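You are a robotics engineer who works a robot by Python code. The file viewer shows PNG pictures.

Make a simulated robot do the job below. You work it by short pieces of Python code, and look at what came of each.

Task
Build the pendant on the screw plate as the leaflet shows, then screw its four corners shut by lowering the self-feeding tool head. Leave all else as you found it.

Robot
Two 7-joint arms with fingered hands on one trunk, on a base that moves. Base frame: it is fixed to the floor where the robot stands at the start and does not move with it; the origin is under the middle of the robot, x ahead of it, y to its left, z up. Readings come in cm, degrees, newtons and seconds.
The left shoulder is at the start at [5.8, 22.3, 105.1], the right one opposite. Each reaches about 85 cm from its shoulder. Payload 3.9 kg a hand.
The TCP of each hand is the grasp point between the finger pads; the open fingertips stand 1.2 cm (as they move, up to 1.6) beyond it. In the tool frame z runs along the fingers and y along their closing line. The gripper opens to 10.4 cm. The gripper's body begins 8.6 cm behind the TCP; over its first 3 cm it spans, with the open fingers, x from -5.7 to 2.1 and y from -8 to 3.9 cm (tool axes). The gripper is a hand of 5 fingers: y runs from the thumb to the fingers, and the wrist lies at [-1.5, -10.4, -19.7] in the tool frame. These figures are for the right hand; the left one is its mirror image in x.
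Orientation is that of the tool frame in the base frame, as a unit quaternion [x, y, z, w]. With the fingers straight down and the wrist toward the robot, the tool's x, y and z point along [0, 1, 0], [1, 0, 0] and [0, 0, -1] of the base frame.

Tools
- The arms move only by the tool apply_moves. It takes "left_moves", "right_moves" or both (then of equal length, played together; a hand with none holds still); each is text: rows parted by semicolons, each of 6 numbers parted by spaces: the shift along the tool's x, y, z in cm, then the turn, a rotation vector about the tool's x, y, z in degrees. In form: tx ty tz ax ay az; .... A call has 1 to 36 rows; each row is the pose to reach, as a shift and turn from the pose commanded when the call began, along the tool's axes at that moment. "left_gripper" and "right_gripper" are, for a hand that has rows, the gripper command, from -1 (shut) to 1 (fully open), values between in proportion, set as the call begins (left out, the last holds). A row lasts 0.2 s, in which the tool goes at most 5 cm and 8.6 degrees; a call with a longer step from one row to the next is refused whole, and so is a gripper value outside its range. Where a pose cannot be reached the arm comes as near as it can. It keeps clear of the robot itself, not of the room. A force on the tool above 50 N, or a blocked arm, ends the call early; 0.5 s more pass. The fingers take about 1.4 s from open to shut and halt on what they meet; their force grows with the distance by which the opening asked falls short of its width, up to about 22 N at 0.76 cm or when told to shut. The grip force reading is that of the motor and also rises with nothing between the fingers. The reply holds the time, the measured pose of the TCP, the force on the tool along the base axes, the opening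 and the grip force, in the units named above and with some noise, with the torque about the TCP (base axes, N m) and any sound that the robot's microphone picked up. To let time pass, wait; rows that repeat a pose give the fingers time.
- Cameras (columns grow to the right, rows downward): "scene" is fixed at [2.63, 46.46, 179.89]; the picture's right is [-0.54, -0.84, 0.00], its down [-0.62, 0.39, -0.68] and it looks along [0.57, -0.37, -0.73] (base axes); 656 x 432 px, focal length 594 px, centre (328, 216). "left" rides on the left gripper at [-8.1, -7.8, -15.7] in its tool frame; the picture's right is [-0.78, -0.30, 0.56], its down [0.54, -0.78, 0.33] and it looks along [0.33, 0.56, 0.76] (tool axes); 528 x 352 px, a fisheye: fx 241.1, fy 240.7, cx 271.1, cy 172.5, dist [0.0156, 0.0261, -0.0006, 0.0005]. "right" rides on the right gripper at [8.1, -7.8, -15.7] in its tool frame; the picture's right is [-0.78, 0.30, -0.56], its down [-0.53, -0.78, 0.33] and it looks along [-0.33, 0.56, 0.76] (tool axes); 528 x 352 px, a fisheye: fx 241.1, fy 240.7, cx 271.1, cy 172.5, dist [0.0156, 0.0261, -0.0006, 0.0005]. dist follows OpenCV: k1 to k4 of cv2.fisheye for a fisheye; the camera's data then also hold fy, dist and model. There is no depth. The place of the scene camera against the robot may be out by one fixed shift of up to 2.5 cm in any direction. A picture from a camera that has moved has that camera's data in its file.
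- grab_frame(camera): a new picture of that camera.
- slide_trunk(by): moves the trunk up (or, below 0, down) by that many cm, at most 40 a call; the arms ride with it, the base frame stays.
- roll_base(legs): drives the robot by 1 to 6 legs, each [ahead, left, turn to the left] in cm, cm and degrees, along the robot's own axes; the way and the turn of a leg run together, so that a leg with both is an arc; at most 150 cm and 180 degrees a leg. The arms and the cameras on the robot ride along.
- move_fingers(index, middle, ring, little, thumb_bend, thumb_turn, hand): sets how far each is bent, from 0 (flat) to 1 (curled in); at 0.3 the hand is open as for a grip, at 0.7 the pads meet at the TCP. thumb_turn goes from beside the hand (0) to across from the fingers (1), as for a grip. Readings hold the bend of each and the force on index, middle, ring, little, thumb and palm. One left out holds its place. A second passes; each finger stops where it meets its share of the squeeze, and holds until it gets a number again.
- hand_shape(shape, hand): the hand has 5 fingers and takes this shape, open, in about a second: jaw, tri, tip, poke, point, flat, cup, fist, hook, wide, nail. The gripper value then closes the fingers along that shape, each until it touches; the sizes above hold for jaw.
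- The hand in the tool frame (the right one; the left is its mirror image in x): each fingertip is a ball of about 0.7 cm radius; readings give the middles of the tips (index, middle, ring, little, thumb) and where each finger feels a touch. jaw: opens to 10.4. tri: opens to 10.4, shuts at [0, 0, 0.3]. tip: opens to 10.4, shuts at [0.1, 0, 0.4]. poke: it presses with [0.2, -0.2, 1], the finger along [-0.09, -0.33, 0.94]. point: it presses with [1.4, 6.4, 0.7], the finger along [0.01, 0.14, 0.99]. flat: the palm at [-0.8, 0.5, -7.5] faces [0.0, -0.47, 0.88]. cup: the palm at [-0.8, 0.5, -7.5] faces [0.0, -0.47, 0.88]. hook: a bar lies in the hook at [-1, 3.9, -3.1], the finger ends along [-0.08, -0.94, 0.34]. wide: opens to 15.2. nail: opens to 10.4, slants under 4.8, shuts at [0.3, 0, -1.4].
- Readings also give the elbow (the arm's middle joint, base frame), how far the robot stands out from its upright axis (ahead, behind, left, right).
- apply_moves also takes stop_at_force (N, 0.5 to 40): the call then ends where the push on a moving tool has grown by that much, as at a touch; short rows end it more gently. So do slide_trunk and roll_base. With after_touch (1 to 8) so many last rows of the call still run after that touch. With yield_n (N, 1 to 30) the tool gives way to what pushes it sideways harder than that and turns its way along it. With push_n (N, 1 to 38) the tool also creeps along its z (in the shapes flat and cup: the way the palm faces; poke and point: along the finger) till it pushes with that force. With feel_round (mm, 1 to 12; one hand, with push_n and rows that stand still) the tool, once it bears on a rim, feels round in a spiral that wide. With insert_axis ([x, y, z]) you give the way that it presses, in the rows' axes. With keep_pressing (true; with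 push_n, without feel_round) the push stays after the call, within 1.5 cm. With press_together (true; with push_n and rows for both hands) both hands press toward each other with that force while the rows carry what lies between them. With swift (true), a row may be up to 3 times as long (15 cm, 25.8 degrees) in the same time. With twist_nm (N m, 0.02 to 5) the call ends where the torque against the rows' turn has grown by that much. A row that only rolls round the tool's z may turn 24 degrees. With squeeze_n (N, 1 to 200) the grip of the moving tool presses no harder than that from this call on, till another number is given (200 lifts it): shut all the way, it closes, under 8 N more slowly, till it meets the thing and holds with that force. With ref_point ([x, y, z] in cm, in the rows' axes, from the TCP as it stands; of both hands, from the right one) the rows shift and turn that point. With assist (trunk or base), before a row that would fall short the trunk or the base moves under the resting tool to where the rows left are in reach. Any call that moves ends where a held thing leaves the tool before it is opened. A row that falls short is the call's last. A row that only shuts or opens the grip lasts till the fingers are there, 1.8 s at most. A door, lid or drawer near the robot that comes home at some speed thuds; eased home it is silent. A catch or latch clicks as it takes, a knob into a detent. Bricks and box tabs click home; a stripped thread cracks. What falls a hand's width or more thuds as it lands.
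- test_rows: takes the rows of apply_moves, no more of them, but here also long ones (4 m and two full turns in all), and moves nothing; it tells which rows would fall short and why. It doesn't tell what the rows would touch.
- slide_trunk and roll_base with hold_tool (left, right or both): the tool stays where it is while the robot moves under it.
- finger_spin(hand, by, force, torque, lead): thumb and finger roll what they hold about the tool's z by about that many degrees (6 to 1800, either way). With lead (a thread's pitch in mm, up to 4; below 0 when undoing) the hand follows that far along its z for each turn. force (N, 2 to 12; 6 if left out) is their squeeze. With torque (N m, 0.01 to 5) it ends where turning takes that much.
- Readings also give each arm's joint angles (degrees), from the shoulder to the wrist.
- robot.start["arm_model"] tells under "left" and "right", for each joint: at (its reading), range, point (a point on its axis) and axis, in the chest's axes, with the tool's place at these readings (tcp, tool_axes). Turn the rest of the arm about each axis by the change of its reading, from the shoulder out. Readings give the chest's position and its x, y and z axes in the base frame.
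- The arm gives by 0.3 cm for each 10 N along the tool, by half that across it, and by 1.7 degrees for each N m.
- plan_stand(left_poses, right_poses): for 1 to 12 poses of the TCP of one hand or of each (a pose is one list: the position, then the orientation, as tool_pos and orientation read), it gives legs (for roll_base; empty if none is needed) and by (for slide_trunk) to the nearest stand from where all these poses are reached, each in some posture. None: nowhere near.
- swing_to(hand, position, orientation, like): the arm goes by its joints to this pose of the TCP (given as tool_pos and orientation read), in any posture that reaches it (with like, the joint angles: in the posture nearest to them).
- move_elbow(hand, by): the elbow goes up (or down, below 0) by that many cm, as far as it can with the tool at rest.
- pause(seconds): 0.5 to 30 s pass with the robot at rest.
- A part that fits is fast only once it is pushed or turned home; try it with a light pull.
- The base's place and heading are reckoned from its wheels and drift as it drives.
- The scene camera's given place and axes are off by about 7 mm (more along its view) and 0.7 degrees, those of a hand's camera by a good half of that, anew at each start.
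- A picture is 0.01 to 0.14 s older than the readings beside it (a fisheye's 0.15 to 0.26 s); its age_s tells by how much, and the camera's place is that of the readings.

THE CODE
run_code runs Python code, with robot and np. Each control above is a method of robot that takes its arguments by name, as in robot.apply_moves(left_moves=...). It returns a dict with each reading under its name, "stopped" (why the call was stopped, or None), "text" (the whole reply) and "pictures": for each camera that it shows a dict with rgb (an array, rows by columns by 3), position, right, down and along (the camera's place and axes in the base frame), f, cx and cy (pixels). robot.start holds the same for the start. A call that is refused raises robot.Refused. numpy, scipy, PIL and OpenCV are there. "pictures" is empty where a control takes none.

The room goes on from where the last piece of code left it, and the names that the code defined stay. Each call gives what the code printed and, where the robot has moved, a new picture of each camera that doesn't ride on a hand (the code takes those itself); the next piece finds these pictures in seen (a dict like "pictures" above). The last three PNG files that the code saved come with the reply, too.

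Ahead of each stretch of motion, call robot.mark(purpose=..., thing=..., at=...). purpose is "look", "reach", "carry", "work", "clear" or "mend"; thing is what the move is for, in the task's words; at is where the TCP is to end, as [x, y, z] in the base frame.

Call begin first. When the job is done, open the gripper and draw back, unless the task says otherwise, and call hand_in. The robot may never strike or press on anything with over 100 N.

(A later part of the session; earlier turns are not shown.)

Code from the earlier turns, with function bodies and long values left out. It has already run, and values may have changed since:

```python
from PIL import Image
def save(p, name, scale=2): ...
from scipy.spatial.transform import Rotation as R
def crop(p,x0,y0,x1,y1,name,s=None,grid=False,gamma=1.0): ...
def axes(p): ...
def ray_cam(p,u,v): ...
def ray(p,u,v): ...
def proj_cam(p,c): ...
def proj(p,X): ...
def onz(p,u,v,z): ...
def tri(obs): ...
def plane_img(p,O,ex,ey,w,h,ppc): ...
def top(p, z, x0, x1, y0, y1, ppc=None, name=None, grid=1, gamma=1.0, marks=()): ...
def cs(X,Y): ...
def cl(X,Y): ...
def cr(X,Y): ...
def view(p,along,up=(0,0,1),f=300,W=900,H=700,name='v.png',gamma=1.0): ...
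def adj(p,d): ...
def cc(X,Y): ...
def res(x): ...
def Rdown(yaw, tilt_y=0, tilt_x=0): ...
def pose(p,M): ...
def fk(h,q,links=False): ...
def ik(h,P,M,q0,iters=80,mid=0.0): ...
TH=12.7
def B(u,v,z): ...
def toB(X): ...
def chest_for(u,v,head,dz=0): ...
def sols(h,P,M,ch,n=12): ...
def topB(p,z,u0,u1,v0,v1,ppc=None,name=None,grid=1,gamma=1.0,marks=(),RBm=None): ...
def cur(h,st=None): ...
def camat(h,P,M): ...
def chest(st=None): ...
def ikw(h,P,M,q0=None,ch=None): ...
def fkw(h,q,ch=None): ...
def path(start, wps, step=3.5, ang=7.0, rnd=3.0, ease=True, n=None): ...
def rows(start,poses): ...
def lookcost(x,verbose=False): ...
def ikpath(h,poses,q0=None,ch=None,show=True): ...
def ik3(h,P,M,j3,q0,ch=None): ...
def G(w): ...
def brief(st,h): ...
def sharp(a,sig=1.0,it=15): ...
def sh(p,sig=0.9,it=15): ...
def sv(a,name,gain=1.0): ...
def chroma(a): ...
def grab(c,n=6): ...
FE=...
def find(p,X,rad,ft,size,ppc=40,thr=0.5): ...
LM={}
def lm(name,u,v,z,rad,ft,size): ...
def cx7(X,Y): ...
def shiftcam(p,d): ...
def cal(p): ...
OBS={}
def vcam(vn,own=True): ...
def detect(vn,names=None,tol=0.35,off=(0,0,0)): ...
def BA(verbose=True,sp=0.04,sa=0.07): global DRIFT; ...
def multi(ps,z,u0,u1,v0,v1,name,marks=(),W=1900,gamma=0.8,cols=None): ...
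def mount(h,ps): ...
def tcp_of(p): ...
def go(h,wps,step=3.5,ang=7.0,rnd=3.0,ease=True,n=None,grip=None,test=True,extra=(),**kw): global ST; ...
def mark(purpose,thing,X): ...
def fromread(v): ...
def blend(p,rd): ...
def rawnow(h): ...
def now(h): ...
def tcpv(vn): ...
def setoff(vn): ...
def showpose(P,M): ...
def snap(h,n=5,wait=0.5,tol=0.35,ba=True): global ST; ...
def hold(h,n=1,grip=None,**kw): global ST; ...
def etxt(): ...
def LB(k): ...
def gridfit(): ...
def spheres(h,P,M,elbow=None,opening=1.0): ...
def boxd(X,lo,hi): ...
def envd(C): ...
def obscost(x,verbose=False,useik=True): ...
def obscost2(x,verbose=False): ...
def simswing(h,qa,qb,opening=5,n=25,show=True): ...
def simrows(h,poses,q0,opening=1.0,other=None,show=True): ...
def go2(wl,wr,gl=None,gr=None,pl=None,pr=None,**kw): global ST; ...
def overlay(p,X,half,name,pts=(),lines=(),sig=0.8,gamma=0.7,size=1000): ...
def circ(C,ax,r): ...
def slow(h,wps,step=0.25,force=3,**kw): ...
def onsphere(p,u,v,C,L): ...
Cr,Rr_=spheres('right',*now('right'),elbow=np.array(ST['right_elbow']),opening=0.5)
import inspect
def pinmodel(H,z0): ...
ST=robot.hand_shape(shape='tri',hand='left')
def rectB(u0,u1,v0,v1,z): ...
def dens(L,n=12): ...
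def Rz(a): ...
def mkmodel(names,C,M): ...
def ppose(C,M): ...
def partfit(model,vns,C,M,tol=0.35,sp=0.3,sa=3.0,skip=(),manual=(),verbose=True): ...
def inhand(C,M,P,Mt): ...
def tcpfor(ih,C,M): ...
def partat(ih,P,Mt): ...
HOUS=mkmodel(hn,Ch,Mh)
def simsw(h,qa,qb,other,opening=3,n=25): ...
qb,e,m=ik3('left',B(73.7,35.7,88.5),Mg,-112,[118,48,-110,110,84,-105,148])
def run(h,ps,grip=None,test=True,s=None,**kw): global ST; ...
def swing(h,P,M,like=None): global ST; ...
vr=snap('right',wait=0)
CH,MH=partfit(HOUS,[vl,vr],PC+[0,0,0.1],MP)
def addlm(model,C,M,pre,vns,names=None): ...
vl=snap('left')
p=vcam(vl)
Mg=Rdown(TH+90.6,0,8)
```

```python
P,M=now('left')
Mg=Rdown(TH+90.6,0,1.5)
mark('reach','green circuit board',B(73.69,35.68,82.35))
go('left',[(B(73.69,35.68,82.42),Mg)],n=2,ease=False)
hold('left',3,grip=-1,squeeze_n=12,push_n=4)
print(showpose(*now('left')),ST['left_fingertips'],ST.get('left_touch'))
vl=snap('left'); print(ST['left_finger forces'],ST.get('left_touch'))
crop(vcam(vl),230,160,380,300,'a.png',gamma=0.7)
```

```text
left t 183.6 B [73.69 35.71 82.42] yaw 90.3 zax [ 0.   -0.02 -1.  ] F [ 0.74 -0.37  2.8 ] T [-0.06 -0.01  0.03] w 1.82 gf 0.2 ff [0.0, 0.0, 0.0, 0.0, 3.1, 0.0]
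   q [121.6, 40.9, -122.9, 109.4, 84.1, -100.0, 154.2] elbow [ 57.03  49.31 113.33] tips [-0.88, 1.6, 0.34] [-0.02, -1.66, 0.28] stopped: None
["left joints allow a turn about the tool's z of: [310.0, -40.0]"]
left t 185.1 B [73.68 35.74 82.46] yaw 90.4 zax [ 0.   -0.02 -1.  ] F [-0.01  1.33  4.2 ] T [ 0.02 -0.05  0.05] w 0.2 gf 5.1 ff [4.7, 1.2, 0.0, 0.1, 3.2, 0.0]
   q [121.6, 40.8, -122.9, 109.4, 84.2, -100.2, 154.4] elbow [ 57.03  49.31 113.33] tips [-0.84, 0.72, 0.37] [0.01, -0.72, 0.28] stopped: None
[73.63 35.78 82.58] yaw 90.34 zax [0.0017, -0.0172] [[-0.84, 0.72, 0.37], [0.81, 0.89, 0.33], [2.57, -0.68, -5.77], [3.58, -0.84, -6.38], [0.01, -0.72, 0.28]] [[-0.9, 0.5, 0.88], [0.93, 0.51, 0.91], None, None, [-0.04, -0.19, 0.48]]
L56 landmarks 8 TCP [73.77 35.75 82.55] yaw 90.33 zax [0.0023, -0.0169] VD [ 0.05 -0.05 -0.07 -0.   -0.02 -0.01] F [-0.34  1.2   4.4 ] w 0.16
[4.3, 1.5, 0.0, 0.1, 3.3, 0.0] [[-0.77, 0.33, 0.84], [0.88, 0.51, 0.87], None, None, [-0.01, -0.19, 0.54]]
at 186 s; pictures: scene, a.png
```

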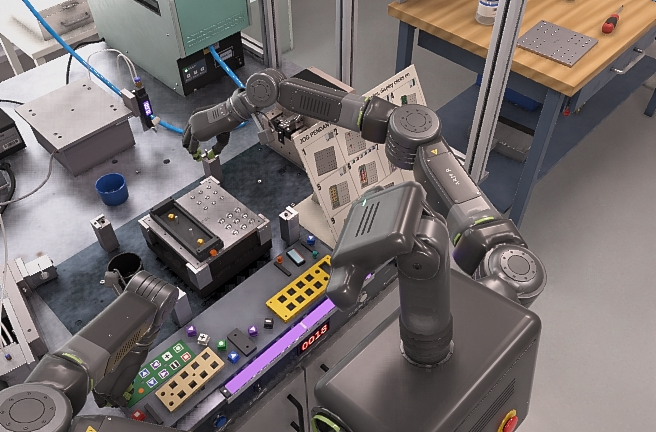

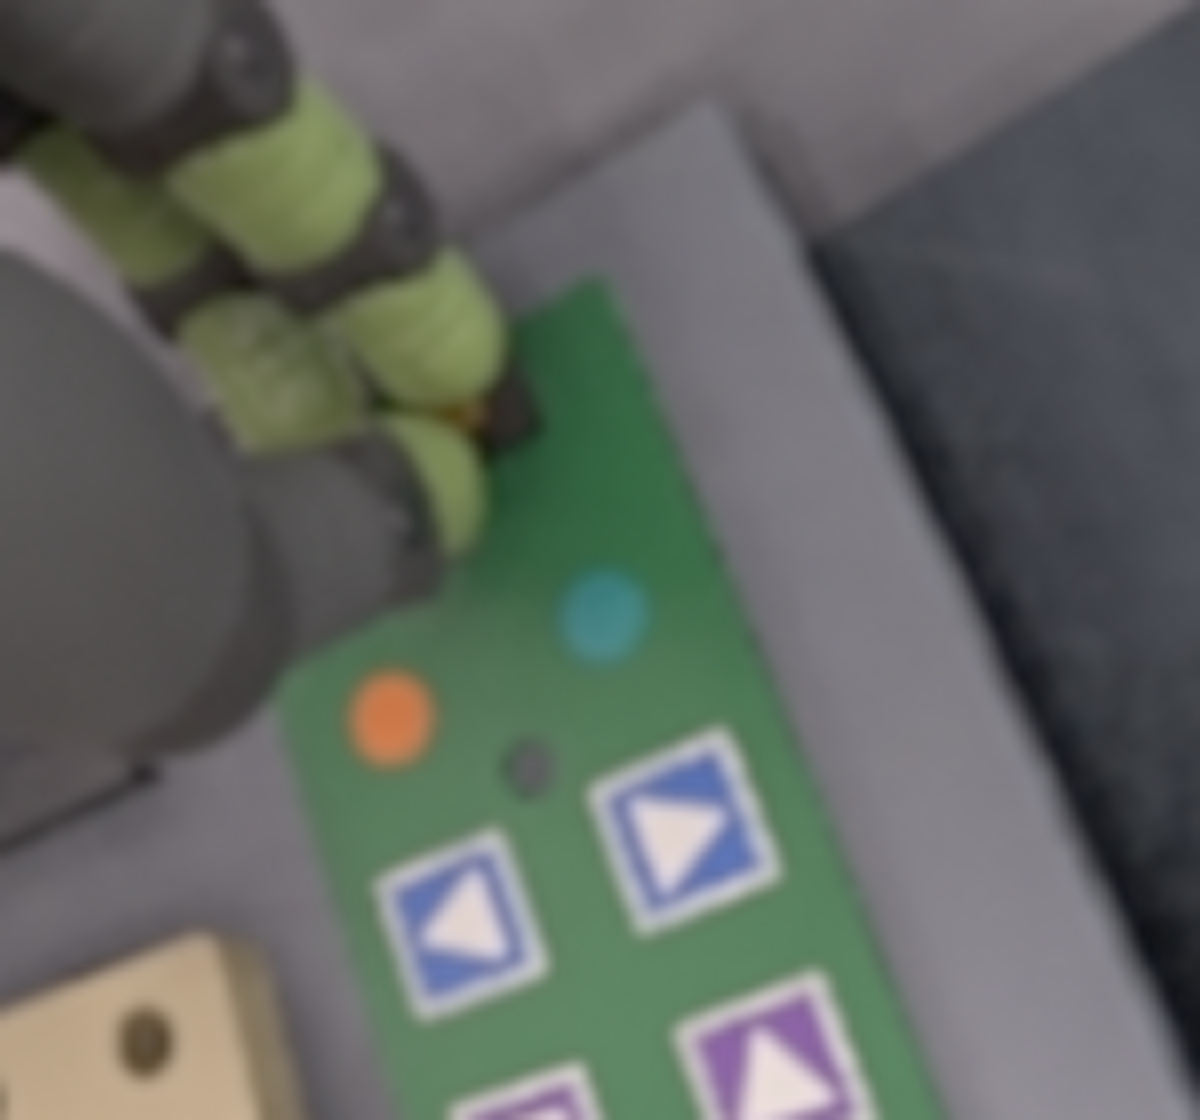

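```python
P,M=now('left')
mark('mend','green circuit board',P+[0,0,2.2])
go('left',[(P+[0,0,2.2],Rdown(TH+90.6,0,3))],n=4,grip=G(2.5))
ST=robot.hand_shape(shape='nail',hand='left'); print(ST['left_fingertips'])
hold('left',1,grip=G(5.3)); v1=snap('left',ba=False); print(ST['left_fingertips'],ST['left_bend'])
hold('left',1,grip=G(2.2)); v2=snap('left'); print(ST['left_fingertips'],ST['left_bend'])
a=overlay(vcam(v1),tcpv(v1)[0],80,None,size=900); b=overlay(vcam(v2),tcpv(v2)[0],80,None,size=900)
Image.fromarray(np.hstack([a,b])).save('a.png')
```

```text
left t 186.8 B [73.7  35.7  84.64] yaw 90.9 zax [ 0.   -0.06 -1.  ] F [-0.25  0.26 -0.1 ] T [0.01 0.02 0.02] w 2.34 gf 0.2 ff [0.0, 0.0, 0.0, 0.0, 0.0, 0.1]
   q [123.8, 42.6, -121.0, 109.5, 86.5, -101.3, 152.3] elbow [ 56.12  50.34 114.37] tips [-0.88, 2.02, 0.38] [-0.04, -1.98, 0.25] stopped: None
["left joints allow a turn about the tool's z of: [300.0, -30.0]"]
[[-0.12, 5.78, 0.27], [0.91, -0.25, -4.55], [2.49, -0.69, -5.55], [3.57, -0.77, -6.27], [-0.09, -5.82, 0.22]]
left t 189.3 B [73.7  35.71 84.62] yaw 90.7 zax [ 0.   -0.05 -1.  ] F [-0.33  0.79  0.2 ] T [-0.02  0.02 -0.01] w 5.54 gf 4.8 ff [0.0, 0.0, 0.0, 0.0, 0.0, 0.1]
   q [123.8, 42.6, -121.0, 109.5, 86.5, -101.3, 152.3] elbow [ 56.12  50.34 114.37] tips [-0.01, 3.07, -0.69] [0.03, -3.08, -1.17] stopped: None
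L57 landmarks 9 TCP [73.69 35.7  84.62] yaw 90.83 zax [-0.0004, -0.0551] VD None F [ 0.65 -0.76  0.4 ] w 5.36
[[-0.01, 3.31, -1.07], [0.91, -0.42, -4.73], [2.49, -0.69, -5.55], [3.61, -0.8, -6.2], [0.02, -3.39, -1.09]] [0.56, 0.93, 0.95, 0.96, 0.38, 1.0]
left t 191.5 B [73.7  35.71 84.62] yaw 90.7 zax [ 0.   -0.05 -1.  ] F [0.82 0.02 0.1 ] T [0.   0.   0.01] w 2.24 gf 0.0 ff [0.0, 0.0, 0.0, 0.1, 0.0, 0.0]
   q [123.8, 42.6, -121.0, 109.5, 86.5, -101.3, 152.3] elbow [ 56.12  50.34 114.37] tips [-0.25, 1.78, -1.4] [-0.19, -1.9, -1.43] stopped: None
L58 landmarks 10 TCP [73.76 35.71 84.66] yaw 90.78 zax [-0.0002, -0.0553] VD [ 0.03 -0.05 -0.05 -0.02 -0.03 -0.03] F [-0.46  1.13 -0.1 ] w 2.24
[[-0.25, 1.78, -1.4], [0.91, -0.42, -4.73], [2.46, -0.65, -5.6], [3.61, -0.8, -6.2], [-0.19, -1.9, -1.43]] [0.72, 0.93, 0.95, 0.96, 0.5, 1.0]
at 192 s; pictures: scene, a.png
```

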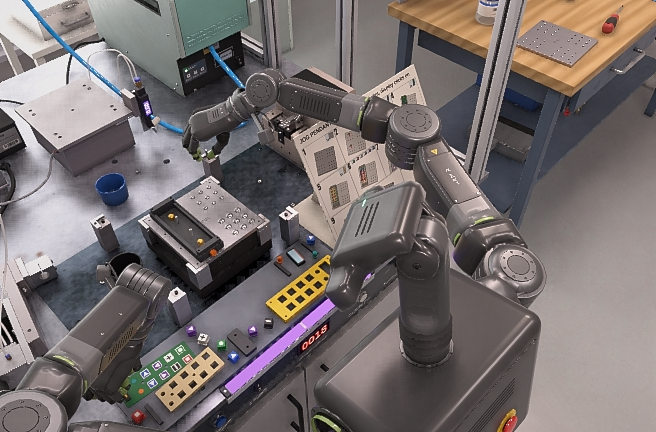

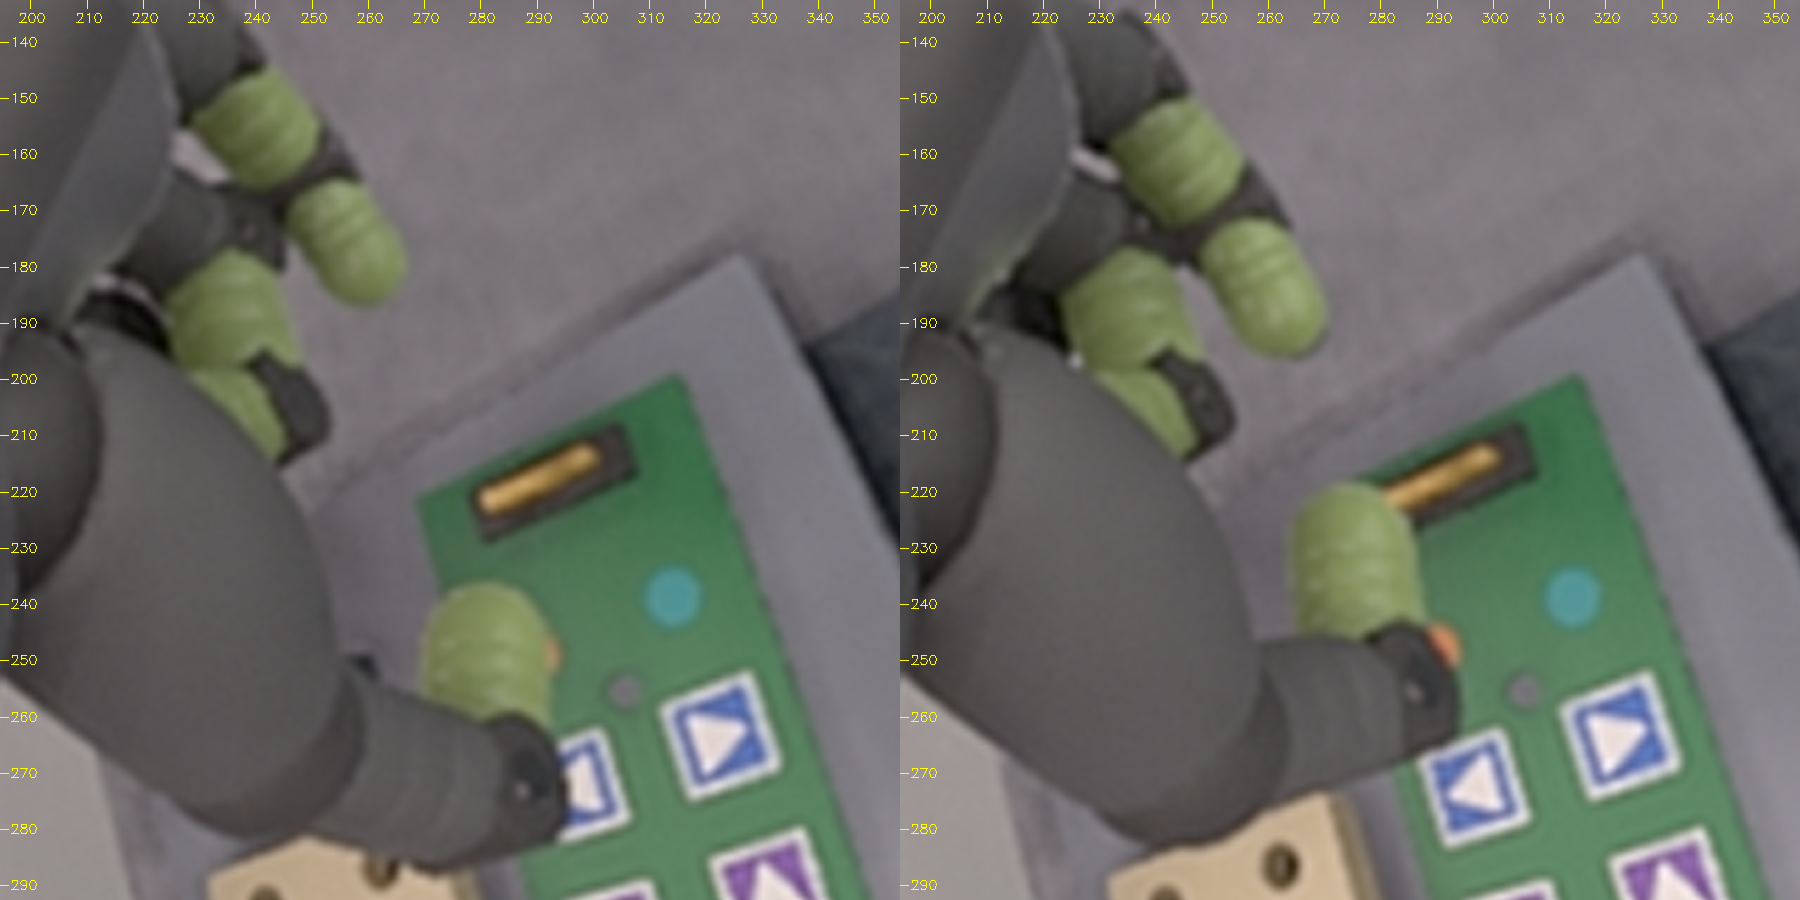

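```python
Mg=Rdown(TH+90.6,0,3)
mark('reach','green circuit board',B(73.45,35.65,80.8))
go('left',[(B(73.45,35.62,81.7),Mg)],step=0.9)
slow('left',[(B(73.45,35.62,80.2),Mg)],step=0.25,force=3)
print(showpose(*now('left')),ST['left_fingertips'],ST.get('left_touch'))
vl=snap('left'); print(ST['left_finger forces'],ST.get('left_touch'))
overlay(vcam(vl),tcpv(vl)[0],60,'a.png',size=900);
```

```text
left t 193.4 B [73.44 35.64 81.69] yaw 90.4 zax [ 0.   -0.05 -1.  ] F [ 0.72  0.45 -0.2 ] T [0.04 0.04 0.01] w 2.24 gf 0.1 ff [0.1, 0.0, 0.0, 0.0, 0.0, 0.1]
   q [120.3, 42.4, -121.9, 110.0, 83.7, -99.0, 154.1] elbow [ 56.86  50.25 113.  ] tips [-0.25, 1.78, -1.4] [-0.19, -1.9, -1.43] stopped: None
["left joints allow a turn about the tool's z of: [310.0, -30.0]"]
left t 195.4 B [73.42 35.64 80.56] yaw 90.7 zax [ 0.01 -0.05 -1.  ] F [0.09 0.39 2.1 ] T [ 0.04 -0.05  0.01] w 2.2 gf 0.0 ff [1.8, 0.1, 0.0, 0.0, 0.8, 0.0]
   q [118.6, 42.0, -122.3, 109.8, 82.4, -98.3, 155.6] elbow [ 57.02  50.02 112.1 ] tips [-0.2, 1.78, -1.44] [-0.19, -1.9, -1.43] stopped: stopped in row 7 (left hand): the force on the tool changed by as much as was asked; the commanded pose now lies on the row's line, as far along as the tool got
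["left joints allow a turn about the tool's z of: [120.0, -40.0]", "stopped in row 7 (left hand): the force on the tool changed by as much as was asked; the commanded pose now lies on the row's line, as far along as the tool got"]
[73.53 35.66 80.6 ] yaw 90.77 zax [0.0045, -0.0505] [[-0.2, 1.78, -1.44], [0.91, -0.42, -4.73], [2.46, -0.65, -5.6], [3.61, -0.8, -6.2], [-0.19, -1.9, -1.43]] [[-0.52, 1.95, -0.69], None, None, None, [0.09, -1.31, -0.75]]
L59 landmarks 6 TCP [73.47 35.66 80.6 ] yaw 90.88 zax [0.0054, -0.05] VD [ 0.01 -0.02 -0.01  0.    0.    0.02] F [-0.37  1.11  3.8 ] w 2.13
[2.9, 0.0, 0.0, 0.0, 0.6, 0.0] [[-0.69, 1.73, -0.75], None, None, None, [0.07, -1.31, -0.69]]
at 196 s; pictures: scene, a.png
```

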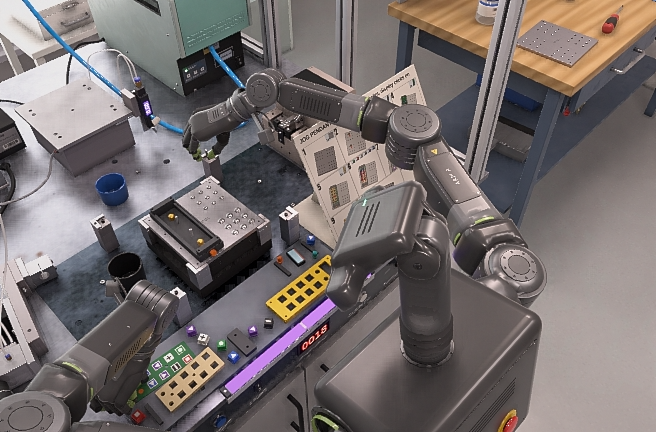

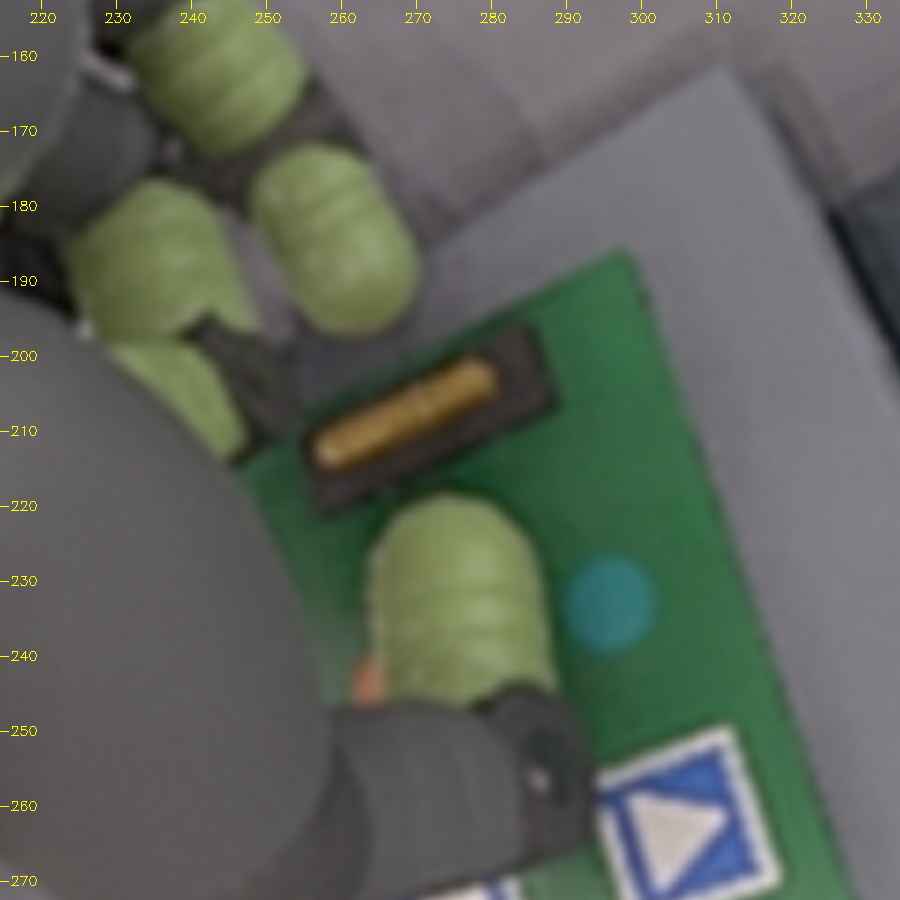

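```python
hold('left',3,grip=-1,squeeze_n=8,push_n=3)
print(showpose(*now('left')),ST['left_fingertips'],ST.get('left_touch'))
vl=snap('left',ba=False); print(ST['left_finger forces'],ST['left_fingertips'],ST.get('left_touch'))
overlay(vcam(vl),tcpv(vl)[0],60,'a.png',size=900);
```

```text
left t 197.9 B [73.39 35.66 80.54] yaw 90.7 zax [ 0.01 -0.05 -1.  ] F [0.62 0.48 2.3 ] T [ 0.07 -0.03 -0.02] w 1.13 gf 8.5 ff [7.1, 0.0, 0.0, 0.0, 5.6, 0.0]
   q [118.5, 42.0, -122.3, 109.8, 82.3, -98.3, 155.6] elbow [ 57.02  50.02 112.1 ] tips [-0.27, 1.42, -1.4] [-0.27, -1.17, -1.56] stopped: None
[73.44 35.67 80.56] yaw 90.83 zax [0.0044, -0.05] [[-0.27, 1.42, -1.4], [0.9, -0.41, -5.0], [2.47, -0.68, -5.77], [3.59, -0.87, -6.46], [-0.27, -1.17, -1.56]] [[-0.16, 1.09, -0.82], None, None, None, [-0.23, -0.62, -0.92]]
L60 landmarks 6 TCP [73.43 35.66 80.53] yaw 90.80 zax [0.0042, -0.0501] VD None F [0.04 1.53 2.2 ] w 1.12
[7.5, 0.0, 0.1, 0.1, 6.0, 0.1] [[-0.27, 1.42, -1.4], [0.83, -0.39, -5.48], [2.51, -0.72, -6.14], [3.58, -0.75, -6.71], [-0.27, -1.17, -1.56]] [[-0.09, 0.98, -0.85], None, None, None, [-0.09, -0.6, -0.99]]
at 198 s; pictures: scene, a.png
```

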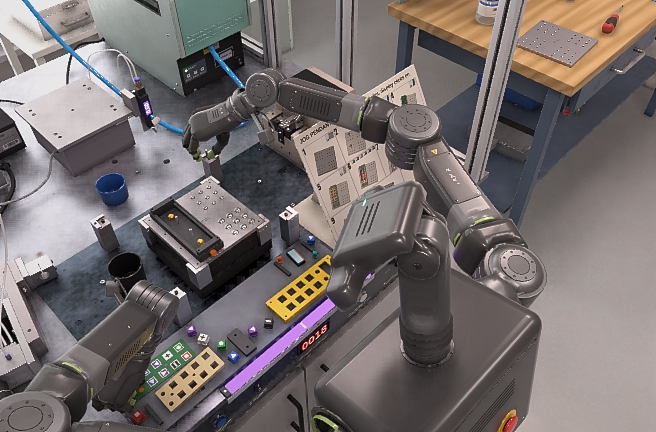

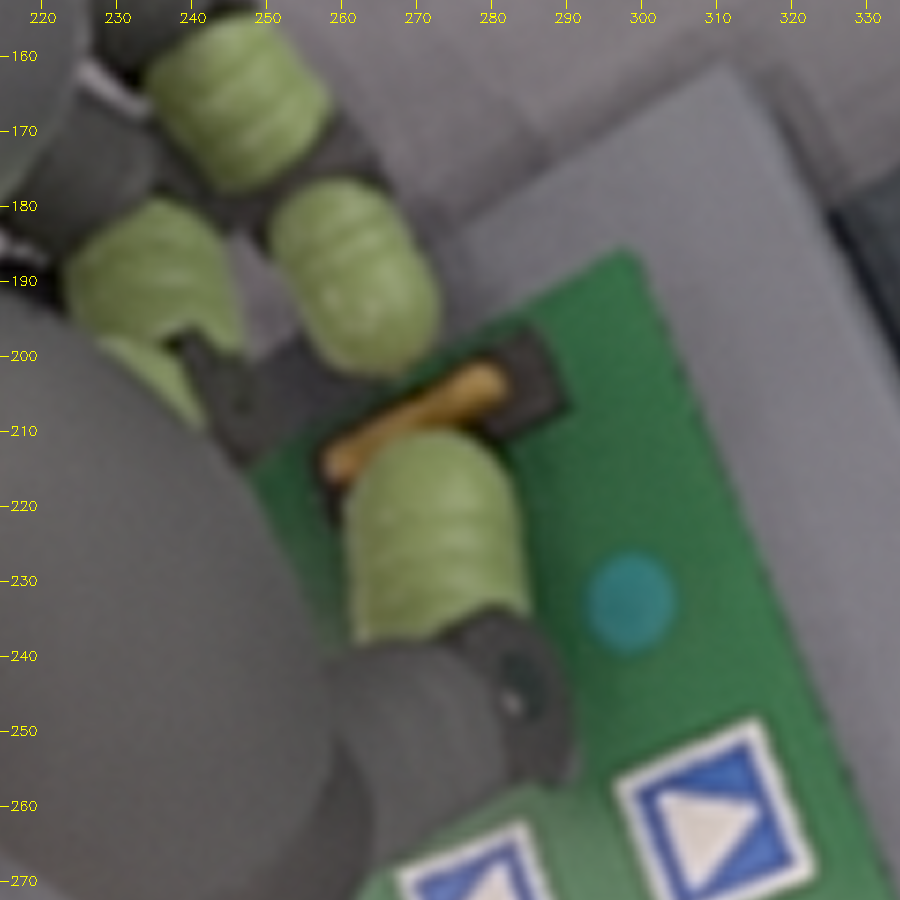

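```python
for vn in ('L56','L57','L58','L59','L60'):
    for k in list(OBS[vn]):
        if k.startswith('pcb') and vn=='L60': OBS[vn].pop(k)
Cp=B(73.77,29.22,81.3); Mp_=Rz(TH+90.6)
PCB=mkmodel(['pcbgreen','pcbred','pcbor','pcbteal'],Cp,Mp_)
for nm,u,v,z,rad,ft,size in [('pcbplus',75.11,25.92,81.3,0.62,'dark',0.55),('pcbh1',73.74,32.11,81.28,0.6,'orange',0.5),('pcbh2',73.8,27.16,81.28,0.6,'orange',0.5)]:
    PCB[nm]=dict(x=Mp_.T@(B(u,v,z)-Cp),rad=rad,ft=ft,size=size)
p=vcam('L55')
for nm,u,v in [('tb1',75.0,30.92),('tb2',72.45,30.88),('tp1',75.08,28.35),('tp2',72.48,28.45)]:
    f=find(p,B(u,v,81.3),0.6,'bright',0.65)
    if f: PCB[nm]=dict(x=Mp_.T@(f[1]-Cp),rad=0.6,ft='bright',size=0.65)
for k in PCB: print(k,np.round(PCB[k]['x'],2))
for k in ('pcbgreen','pcbred','pcbor','pcbteal'): LM[k]['gone']=True
P,M=now('left')
mark('carry','green circuit board',P+[0,0,1.6])
go('left',[(P+[0,0,1.6],M)],n=3,ease=False,grip=-1,squeeze_n=10)
vl=snap('left'); print(ST['left_finger forces'],ST['left_fingertips'],ST.get('left_touch'))
crop(vcam(vl),200,130,420,352,'a.png',gamma=0.7)
```

```text
pcbgreen [-5.83 -1.26 -0.01]
pcbred [-5.84  1.33 -0.01]
pcbor [4.   1.34 0.  ]
pcbteal [ 3.92 -1.17  0.1 ]
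pcbplus [-3.31 -1.31  0.  ]
pcbh1 [ 2.89 -0.   -0.02]
pcbh2 [-2.06 -0.01 -0.02]
tb1 [ 1.67 -1.15  0.  ]
tb2 [1.67 1.24 0.  ]
tp1 [-0.93 -1.26  0.  ]
tp2 [-0.73  1.34  0.  ]
left t 199.5 B [73.34 35.67 81.97] yaw 90.7 zax [ 0.01 -0.05 -1.  ] F [ 0.07  0.29 -0.1 ] T [-0.03 -0.    0.  ] w 1.04 gf 10.0 ff [7.4, 0.0, 0.0, 0.0, 7.8, 0.0]
   q [120.1, 42.6, -121.3, 110.3, 83.6, -99.8, 154.8] elbow [ 56.69  50.25 112.74] tips [-0.22, 1.24, -1.39] [-0.25, -1.17, -1.47] stopped: None
["left joints allow a turn about the tool's z of: [310.0, -40.0]"]
L61 landmarks 6 TCP [73.41 35.72 82.01] yaw 90.81 zax [0.0028, -0.0506] VD [-0.01  0.05 -0.05  0.02 -0.01 -0.  ] F [ 0.52 -0.42 -0.5 ] w 1.04
[7.4, 0.0, 0.0, 0.0, 7.9, 0.0] [[-0.22, 1.24, -1.39], [0.91, -0.2, -5.91], [2.47, -0.49, -6.55], [3.66, -0.61, -7.17], [-0.25, -1.17, -1.47]] [[0.08, 0.68, -0.72], None, None, None, [-0.01, -0.69, -0.79]]
at 200 s; pictures: scene, a.png
```

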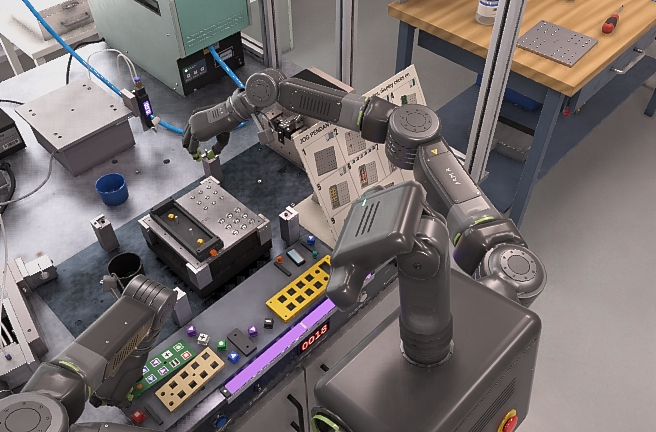

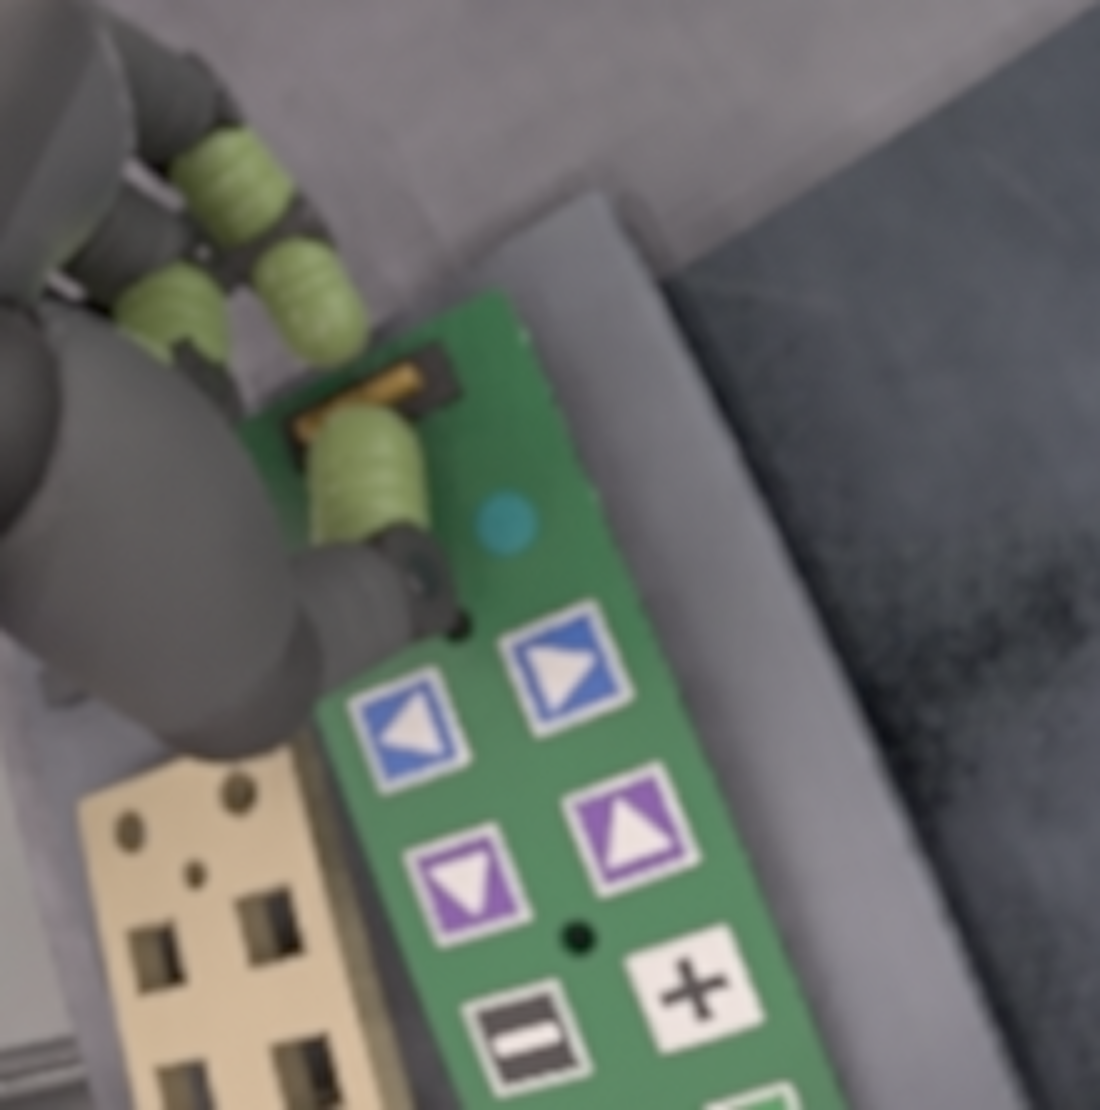

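```python
PCB['pcbteal']['x']=np.array([4.0,-1.28,0]); PCB['pcbor']['x']=np.array([4.0,1.32,0])
for k in ('pcbh1','pcbh2'): PCB[k]['ft']='dark'
man=[(vl,'pcbteal',(300.8,234.2)),(vl,'pcbplus',(338.4,327.6)),(vl,'pcbh2',(315.0,317.2)),(vl,'tb1',(312.3,263.3)),(vl,'tb2',(282.3,275.3))]
C,Mm=partfit(PCB,[],Cp+[0,0,1.4],Mp_,sp=2,sa=15,manual=man)
C,Mm=partfit(PCB,[vl],C,Mm,sp=2,sa=15,skip=('pcbh1','pcbor'))
ih=inhand(C,Mm,*tcpv(vl)); print(ih[0],np.degrees(R.from_matrix(ih[1]).as_rotvec()))
print([toB(C+Mm@np.array(x)) for x in ([7.3,2.6,0],[7.3,-2.6,0],[-7.3,2.6,0],[-7.3,-2.6,0])])
print(Mm.T@(tcpv(vl)[0]-C))
```

```text
[('L61', 'pcbteal', 0.4), ('L61', 'pcbplus', 0.1), ('L61', 'pcbh2', 0.1), ('L61', 'tb1', 1.4), ('L61', 'tb2', 0.1)]
part [73.59 29.16 82.24] yaw 90.39, slope along a -1.14, along b 6.55 sd [0.04 0.02 0.09 2.77 2.33 1.01]
[('L61', 'pcbteal', 0.2), ('L61', 'pcbplus', 0.2), ('L61', 'pcbh2', 0.3), ('L61', 'tb1', 0.1), ('L61', 'tb2', 0.2), ('L61', 'tp1', 0.4), ('L61', 'tp2', 0.2)]
part [73.55 29.14 82.12] yaw 88.80, slope along a 2.78, along b 5.73 sd [0.03 0.01 0.07 1.83 1.57 0.76]
[-0.05 -6.58  0.22] [-124.98 -128.83   12.89]
[array([71.12, 36.47, 82.74]), array([76.29, 36.38, 82.22]), array([70.81, 21.89, 82.03]), array([75.99, 21.81, 81.51])]
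[ 6.57  0.24 -0.45]
at 200 s; pictures: none, as the robot has not moved
```

```python
def Rpart(yaw,sa=0,sb=0): return Rz(yaw)@R.from_euler('y',-sa,degrees=True).as_matrix()@R.from_euler('x',sb,degrees=True).as_matrix()
YH=TH+0.05; CHc=toB(CH)
Pt,Mt=tcpfor(ih,B(CHc[0],CHc[1],92.5),Rpart(YH,3.5,0)); print(showpose(Pt,Mt))
s=now('left'); P,M=s
ps=path(s,[(P+[0,0,11],M),(B(84,25,96.5),Rdown(TH+50,0,2)),(Pt+[0,0,3],Mt),(Pt,Mt)],step=2.6,ang=5.5,rnd=4)
print(len(ps)); simrows('left',ps,ST['left_joint angles'],other=(Cr,Rr_))
print(robot.test_rows(left_moves=rows(s,ps))['text'].split('\n')[0])
```

```text
[97.87  7.96 92.45] yaw 1.49 zax [-0.0382, -0.1032]
24
[73.4 35.7 83.1] [ 121   43 -121  110   84 -100  153] 0.02 elbow [ 57.  50. 113.]
[74.  35.1 92.3] [ 130   42 -116  107   91 -108  146] 0.0 elbow [ 55.  50. 117.]
[79.  30.1 94.8] [ 130   35 -113  100   87 -103  127] 0.0 elbow [ 57.  46. 119.]
[84.6 24.2 96.3] [ 128   27 -110   91   82  -94  107] 0.0 elbow [ 59.  43. 119.]
[90.6 16.9 96. ] [ 123   19 -107   77   79  -80   86] 0.01 elbow [ 62.  38. 117.]
[96.5  9.6 95.3] [ 116    8 -102   55   83  -67   58] 0.02 elbow [ 64.  32. 114.]
[97.9  8.  92.4] [ 112    5 -101   49   83  -63   52] 0.01 elbow [ 65.  30. 112.]
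env -2.7 (sphere 0, row 0) other 5.5 ikerr 0.02
every row is in reach
at 200 s; pictures: scene
```

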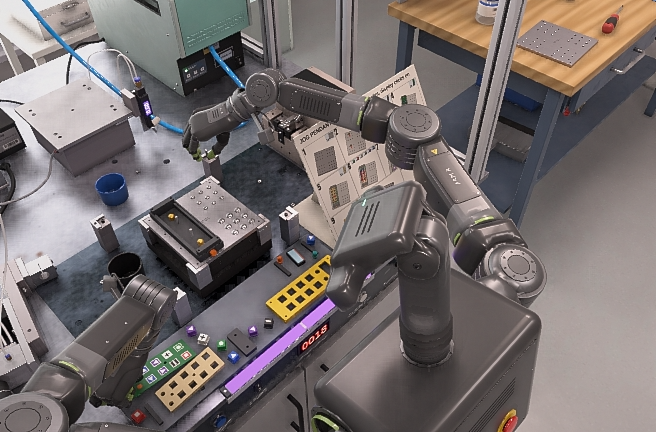

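```python
Pt,Mt=tcpfor(ih,B(CHc[0],CHc[1],93.0),Rpart(YH,3.5,0))
ps=path(s,[(P+[0,0,11],M),(B(84,25,96.5),Rdown(TH+50,0,2)),(Pt+[0,0,2.5],Mt),(Pt,Mt)],step=2.6,ang=5.5,rnd=4)
mark('carry','green circuit board',Pt-[0,0,1.5])
run('left',ps,s=s)
vl=snap('left'); vr=snap('right',wait=0); print(ST['left_finger forces'],ST['left_fingertips'],ST.get('left_touch'))
C,Mm=partfit(PCB,[vl,vr],*partat(ih,*tcpv(vl)),sp=1,sa=8,skip=('pcbor',))
crop(vcam(vl),200,130,420,352,'a.png',gamma=0.7); crop(vcam(vr),0,0,280,200,'b.png',gamma=0.6)
```

```text
left t 206.1 B [97.88  7.8  92.91] yaw 1.6 zax [-0.04 -0.1  -0.99] F [ 0.24  0.15 -1.2 ] T [-0.02  0.    0.01] w 0.78 gf 9.9 ff [8.6, 0.0, 0.0, 0.0, 8.4, 0.1]
   q [113.4, 5.5, -102.4, 50.3, 84.4, -63.2, 52.8] elbow [ 64.76  30.58 112.4 ] tips [-0.26, 1.24, -1.15] [-0.21, -1.08, -1.49] stopped: None
L62 landmarks 4 TCP [97.83  7.81 92.87] yaw 1.51 zax [-0.0416, -0.0988] VD [-0.02  0.05  0.01  0.01  0.01  0.01] F [ 0.06 -0.63 -0.2 ] w 0.79
R63 landmarks 4 TCP [100.67  -5.61  96.16] yaw 63.43 zax [0.339, 0.0621] VD [-0.    0.03 -0.01 -0.01 -0.    0.02] F [1.47 0.59 0.2 ] w 1.15
[8.9, 0.0, 0.0, 0.0, 9.1, 0.0] [[-0.26, 1.24, -1.15], [0.91, -0.2, -5.91], [2.47, -0.49, -6.55], [3.66, -0.61, -7.17], [-0.21, -1.08, -1.49]] [[0.12, 0.67, -0.73], None, None, None, [0.11, -0.54, -0.77]]
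[('L62', 'pcbteal', 0.0), ('R63', 'pcbred', 0.0)]
part [91.25  7.75 92.87] yaw 0.81, slope along a 4.02, along b 0.04 sd [0.11 0.07 0.39 7.98 6.42 3.76]
at 207 s; pictures: scene, a.png, b.png
```

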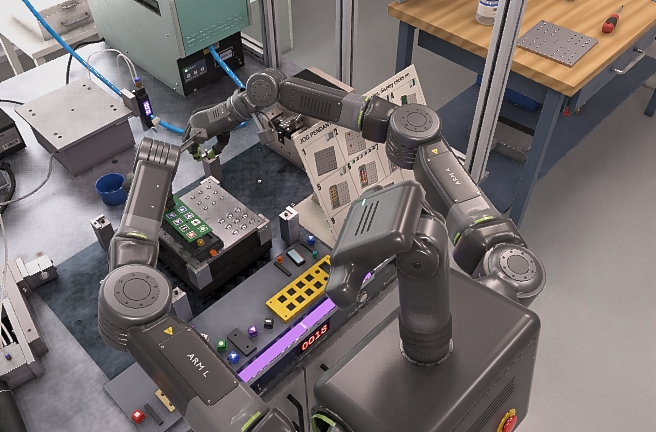

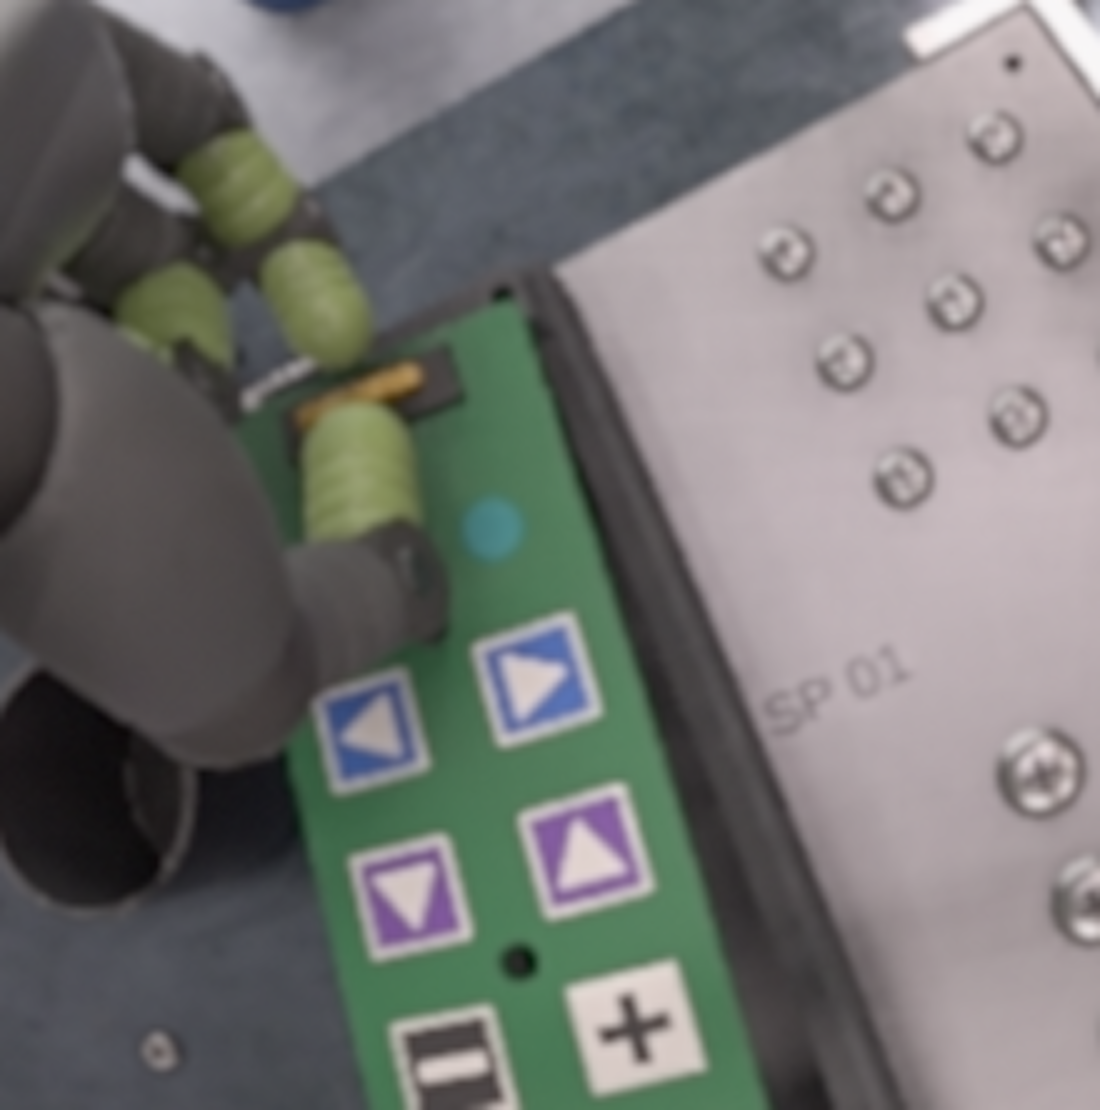

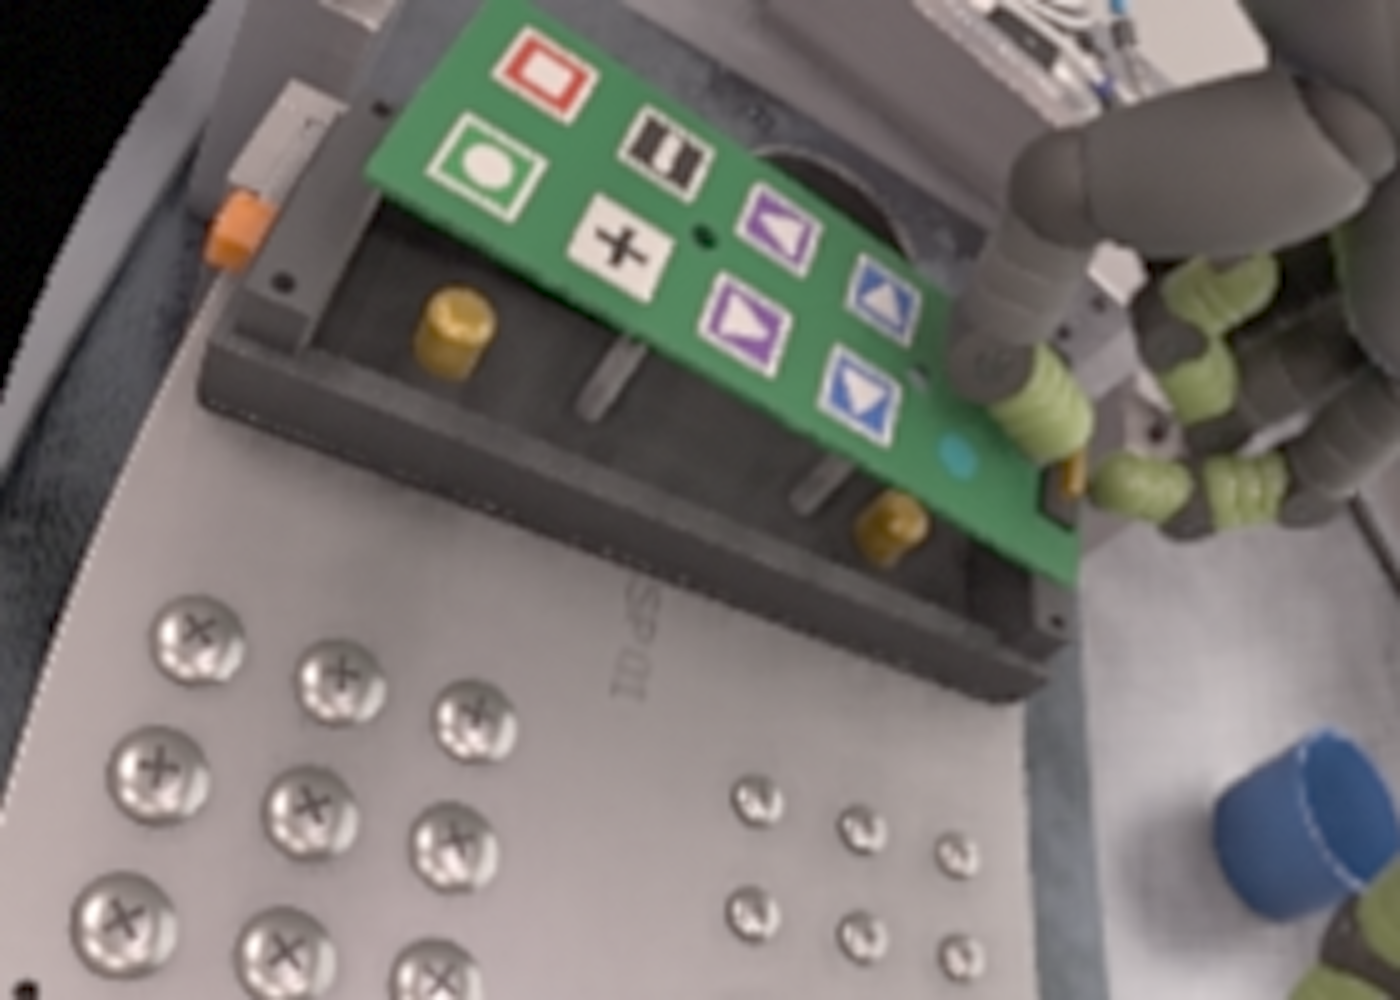

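```python
man=[(vl,'pcbteal',(298.2,235.4)),(vl,'pcbplus',(326.6,335.2)),(vl,'pcbh2',(303.4,322.2)),(vr,'pcbred',(108.6,14.4)),(vr,'pcbgreen',(97,32.8)),(vr,'pcbplus',(123.6,49)),(vr,'pcbh2',(140.6,47)),(vr,'pcbteal',(191,91))]
C,Mm=partfit(PCB,[],C,Mm,sp=2,sa=15,manual=man)
C,Mm=partfit(PCB,[vl,vr],C,Mm,sp=2,sa=15,skip=('pcbh1','pcbor'))
ih=inhand(C,Mm,*tcpv(vl)); print(Mm.T@(tcpv(vl)[0]-C))
print([toB(C+Mm@np.array(x)) for x in ([7.3,2.6,0],[7.3,-2.6,0],[-7.3,2.6,0],[-7.3,-2.6,0])])
P,M=tcpv(vl)
for t in ST['left_touch']:
    if t: print('touch',Mm.T@(P+M@np.array(t)-C))
for i in (0,4): print('tip',Mm.T@(P+M@np.array(ST['left_fingertips'][i])-C))
for k in ('hp1','hp2'): print(k,toB(CH+MH@HOUS[k]['x']))
print(OBS[vl].keys(),OBS[vr].keys(),[ (k,LB(k)) for k in LM if k[0]=='H'])
```

```text
[('L62', 'pcbteal', 0.1), ('L62', 'pcbplus', 0.3), ('L62', 'pcbh2', 0.1), ('R63', 'pcbred', 0.2), ('R63', 'pcbgreen', 0.1), ('R63', 'pcbplus', 0.2), ('R63', 'pcbh2', 0.3), ('R63', 'pcbteal', 0.1)]
part [91.24  7.95 93.85] yaw -3.58, slope along a -2.62, along b 3.78 sd [0.01 0.02 0.03 1.06 0.4  0.33]
[('L62', 'pcbteal', 0.1), ('L62', 'pcbplus', 0.2), ('L62', 'pcbh2', 0.2), ('L62', 'tb1', 0.5), ('L62', 'tb2', 0.0), ('L62', 'tp1', 0.5), ('L62', 'tp2', 0.4), ('R63', 'pcbgreen', 0.2), ('R63', 'pcbred', 0.0), ('R63', 'pcbteal', 0.2), ('R63', 'pcbplus', 0.4), ('R63', 'pcbh2', 0.4), ('R63', 'tb1', 0.1), ('R63', 'tb2', 0.6), ('R63', 'tp1', 0.0), ('R63', 'tp2', 0.1)]
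part [91.25  7.93 93.85] yaw -3.72, slope along a -2.87, along b 3.47 sd [0.01 0.02 0.02 0.65 0.34 0.28]
[ 6.61  0.27 -0.67]
[array([98.7 , 10.05, 93.65]), array([98.35,  4.87, 93.33]), array([84.15, 10.99, 94.38]), array([83.8 ,  5.81, 94.06])]
touch [7.25 0.57 0.03]
touch [6.05 0.46 0.07]
tip [7.85 0.32 0.51]
tip [5.53 0.21 0.84]
hp1 [94.17  7.74 91.31]
hp2 [89.24  7.73 91.29]
dict_keys(['cNR', 'wash1', 'cFR', 'HhsFL']) dict_keys(['cFR', 'HhsFL', 'HhsFR', 'HhsNR']) [('HhsFL', array([99.28,  5.41, 91.7 ])), ('HhsNL', array([99.26, 10.01, 91.69])), ('HhsFR', array([83.26,  5.39, 91.7 ])), ('HhsNR', array([83.25,  9.99, 91.7 ]))]
at 207 s; pictures: none, as the robot has not moved
```

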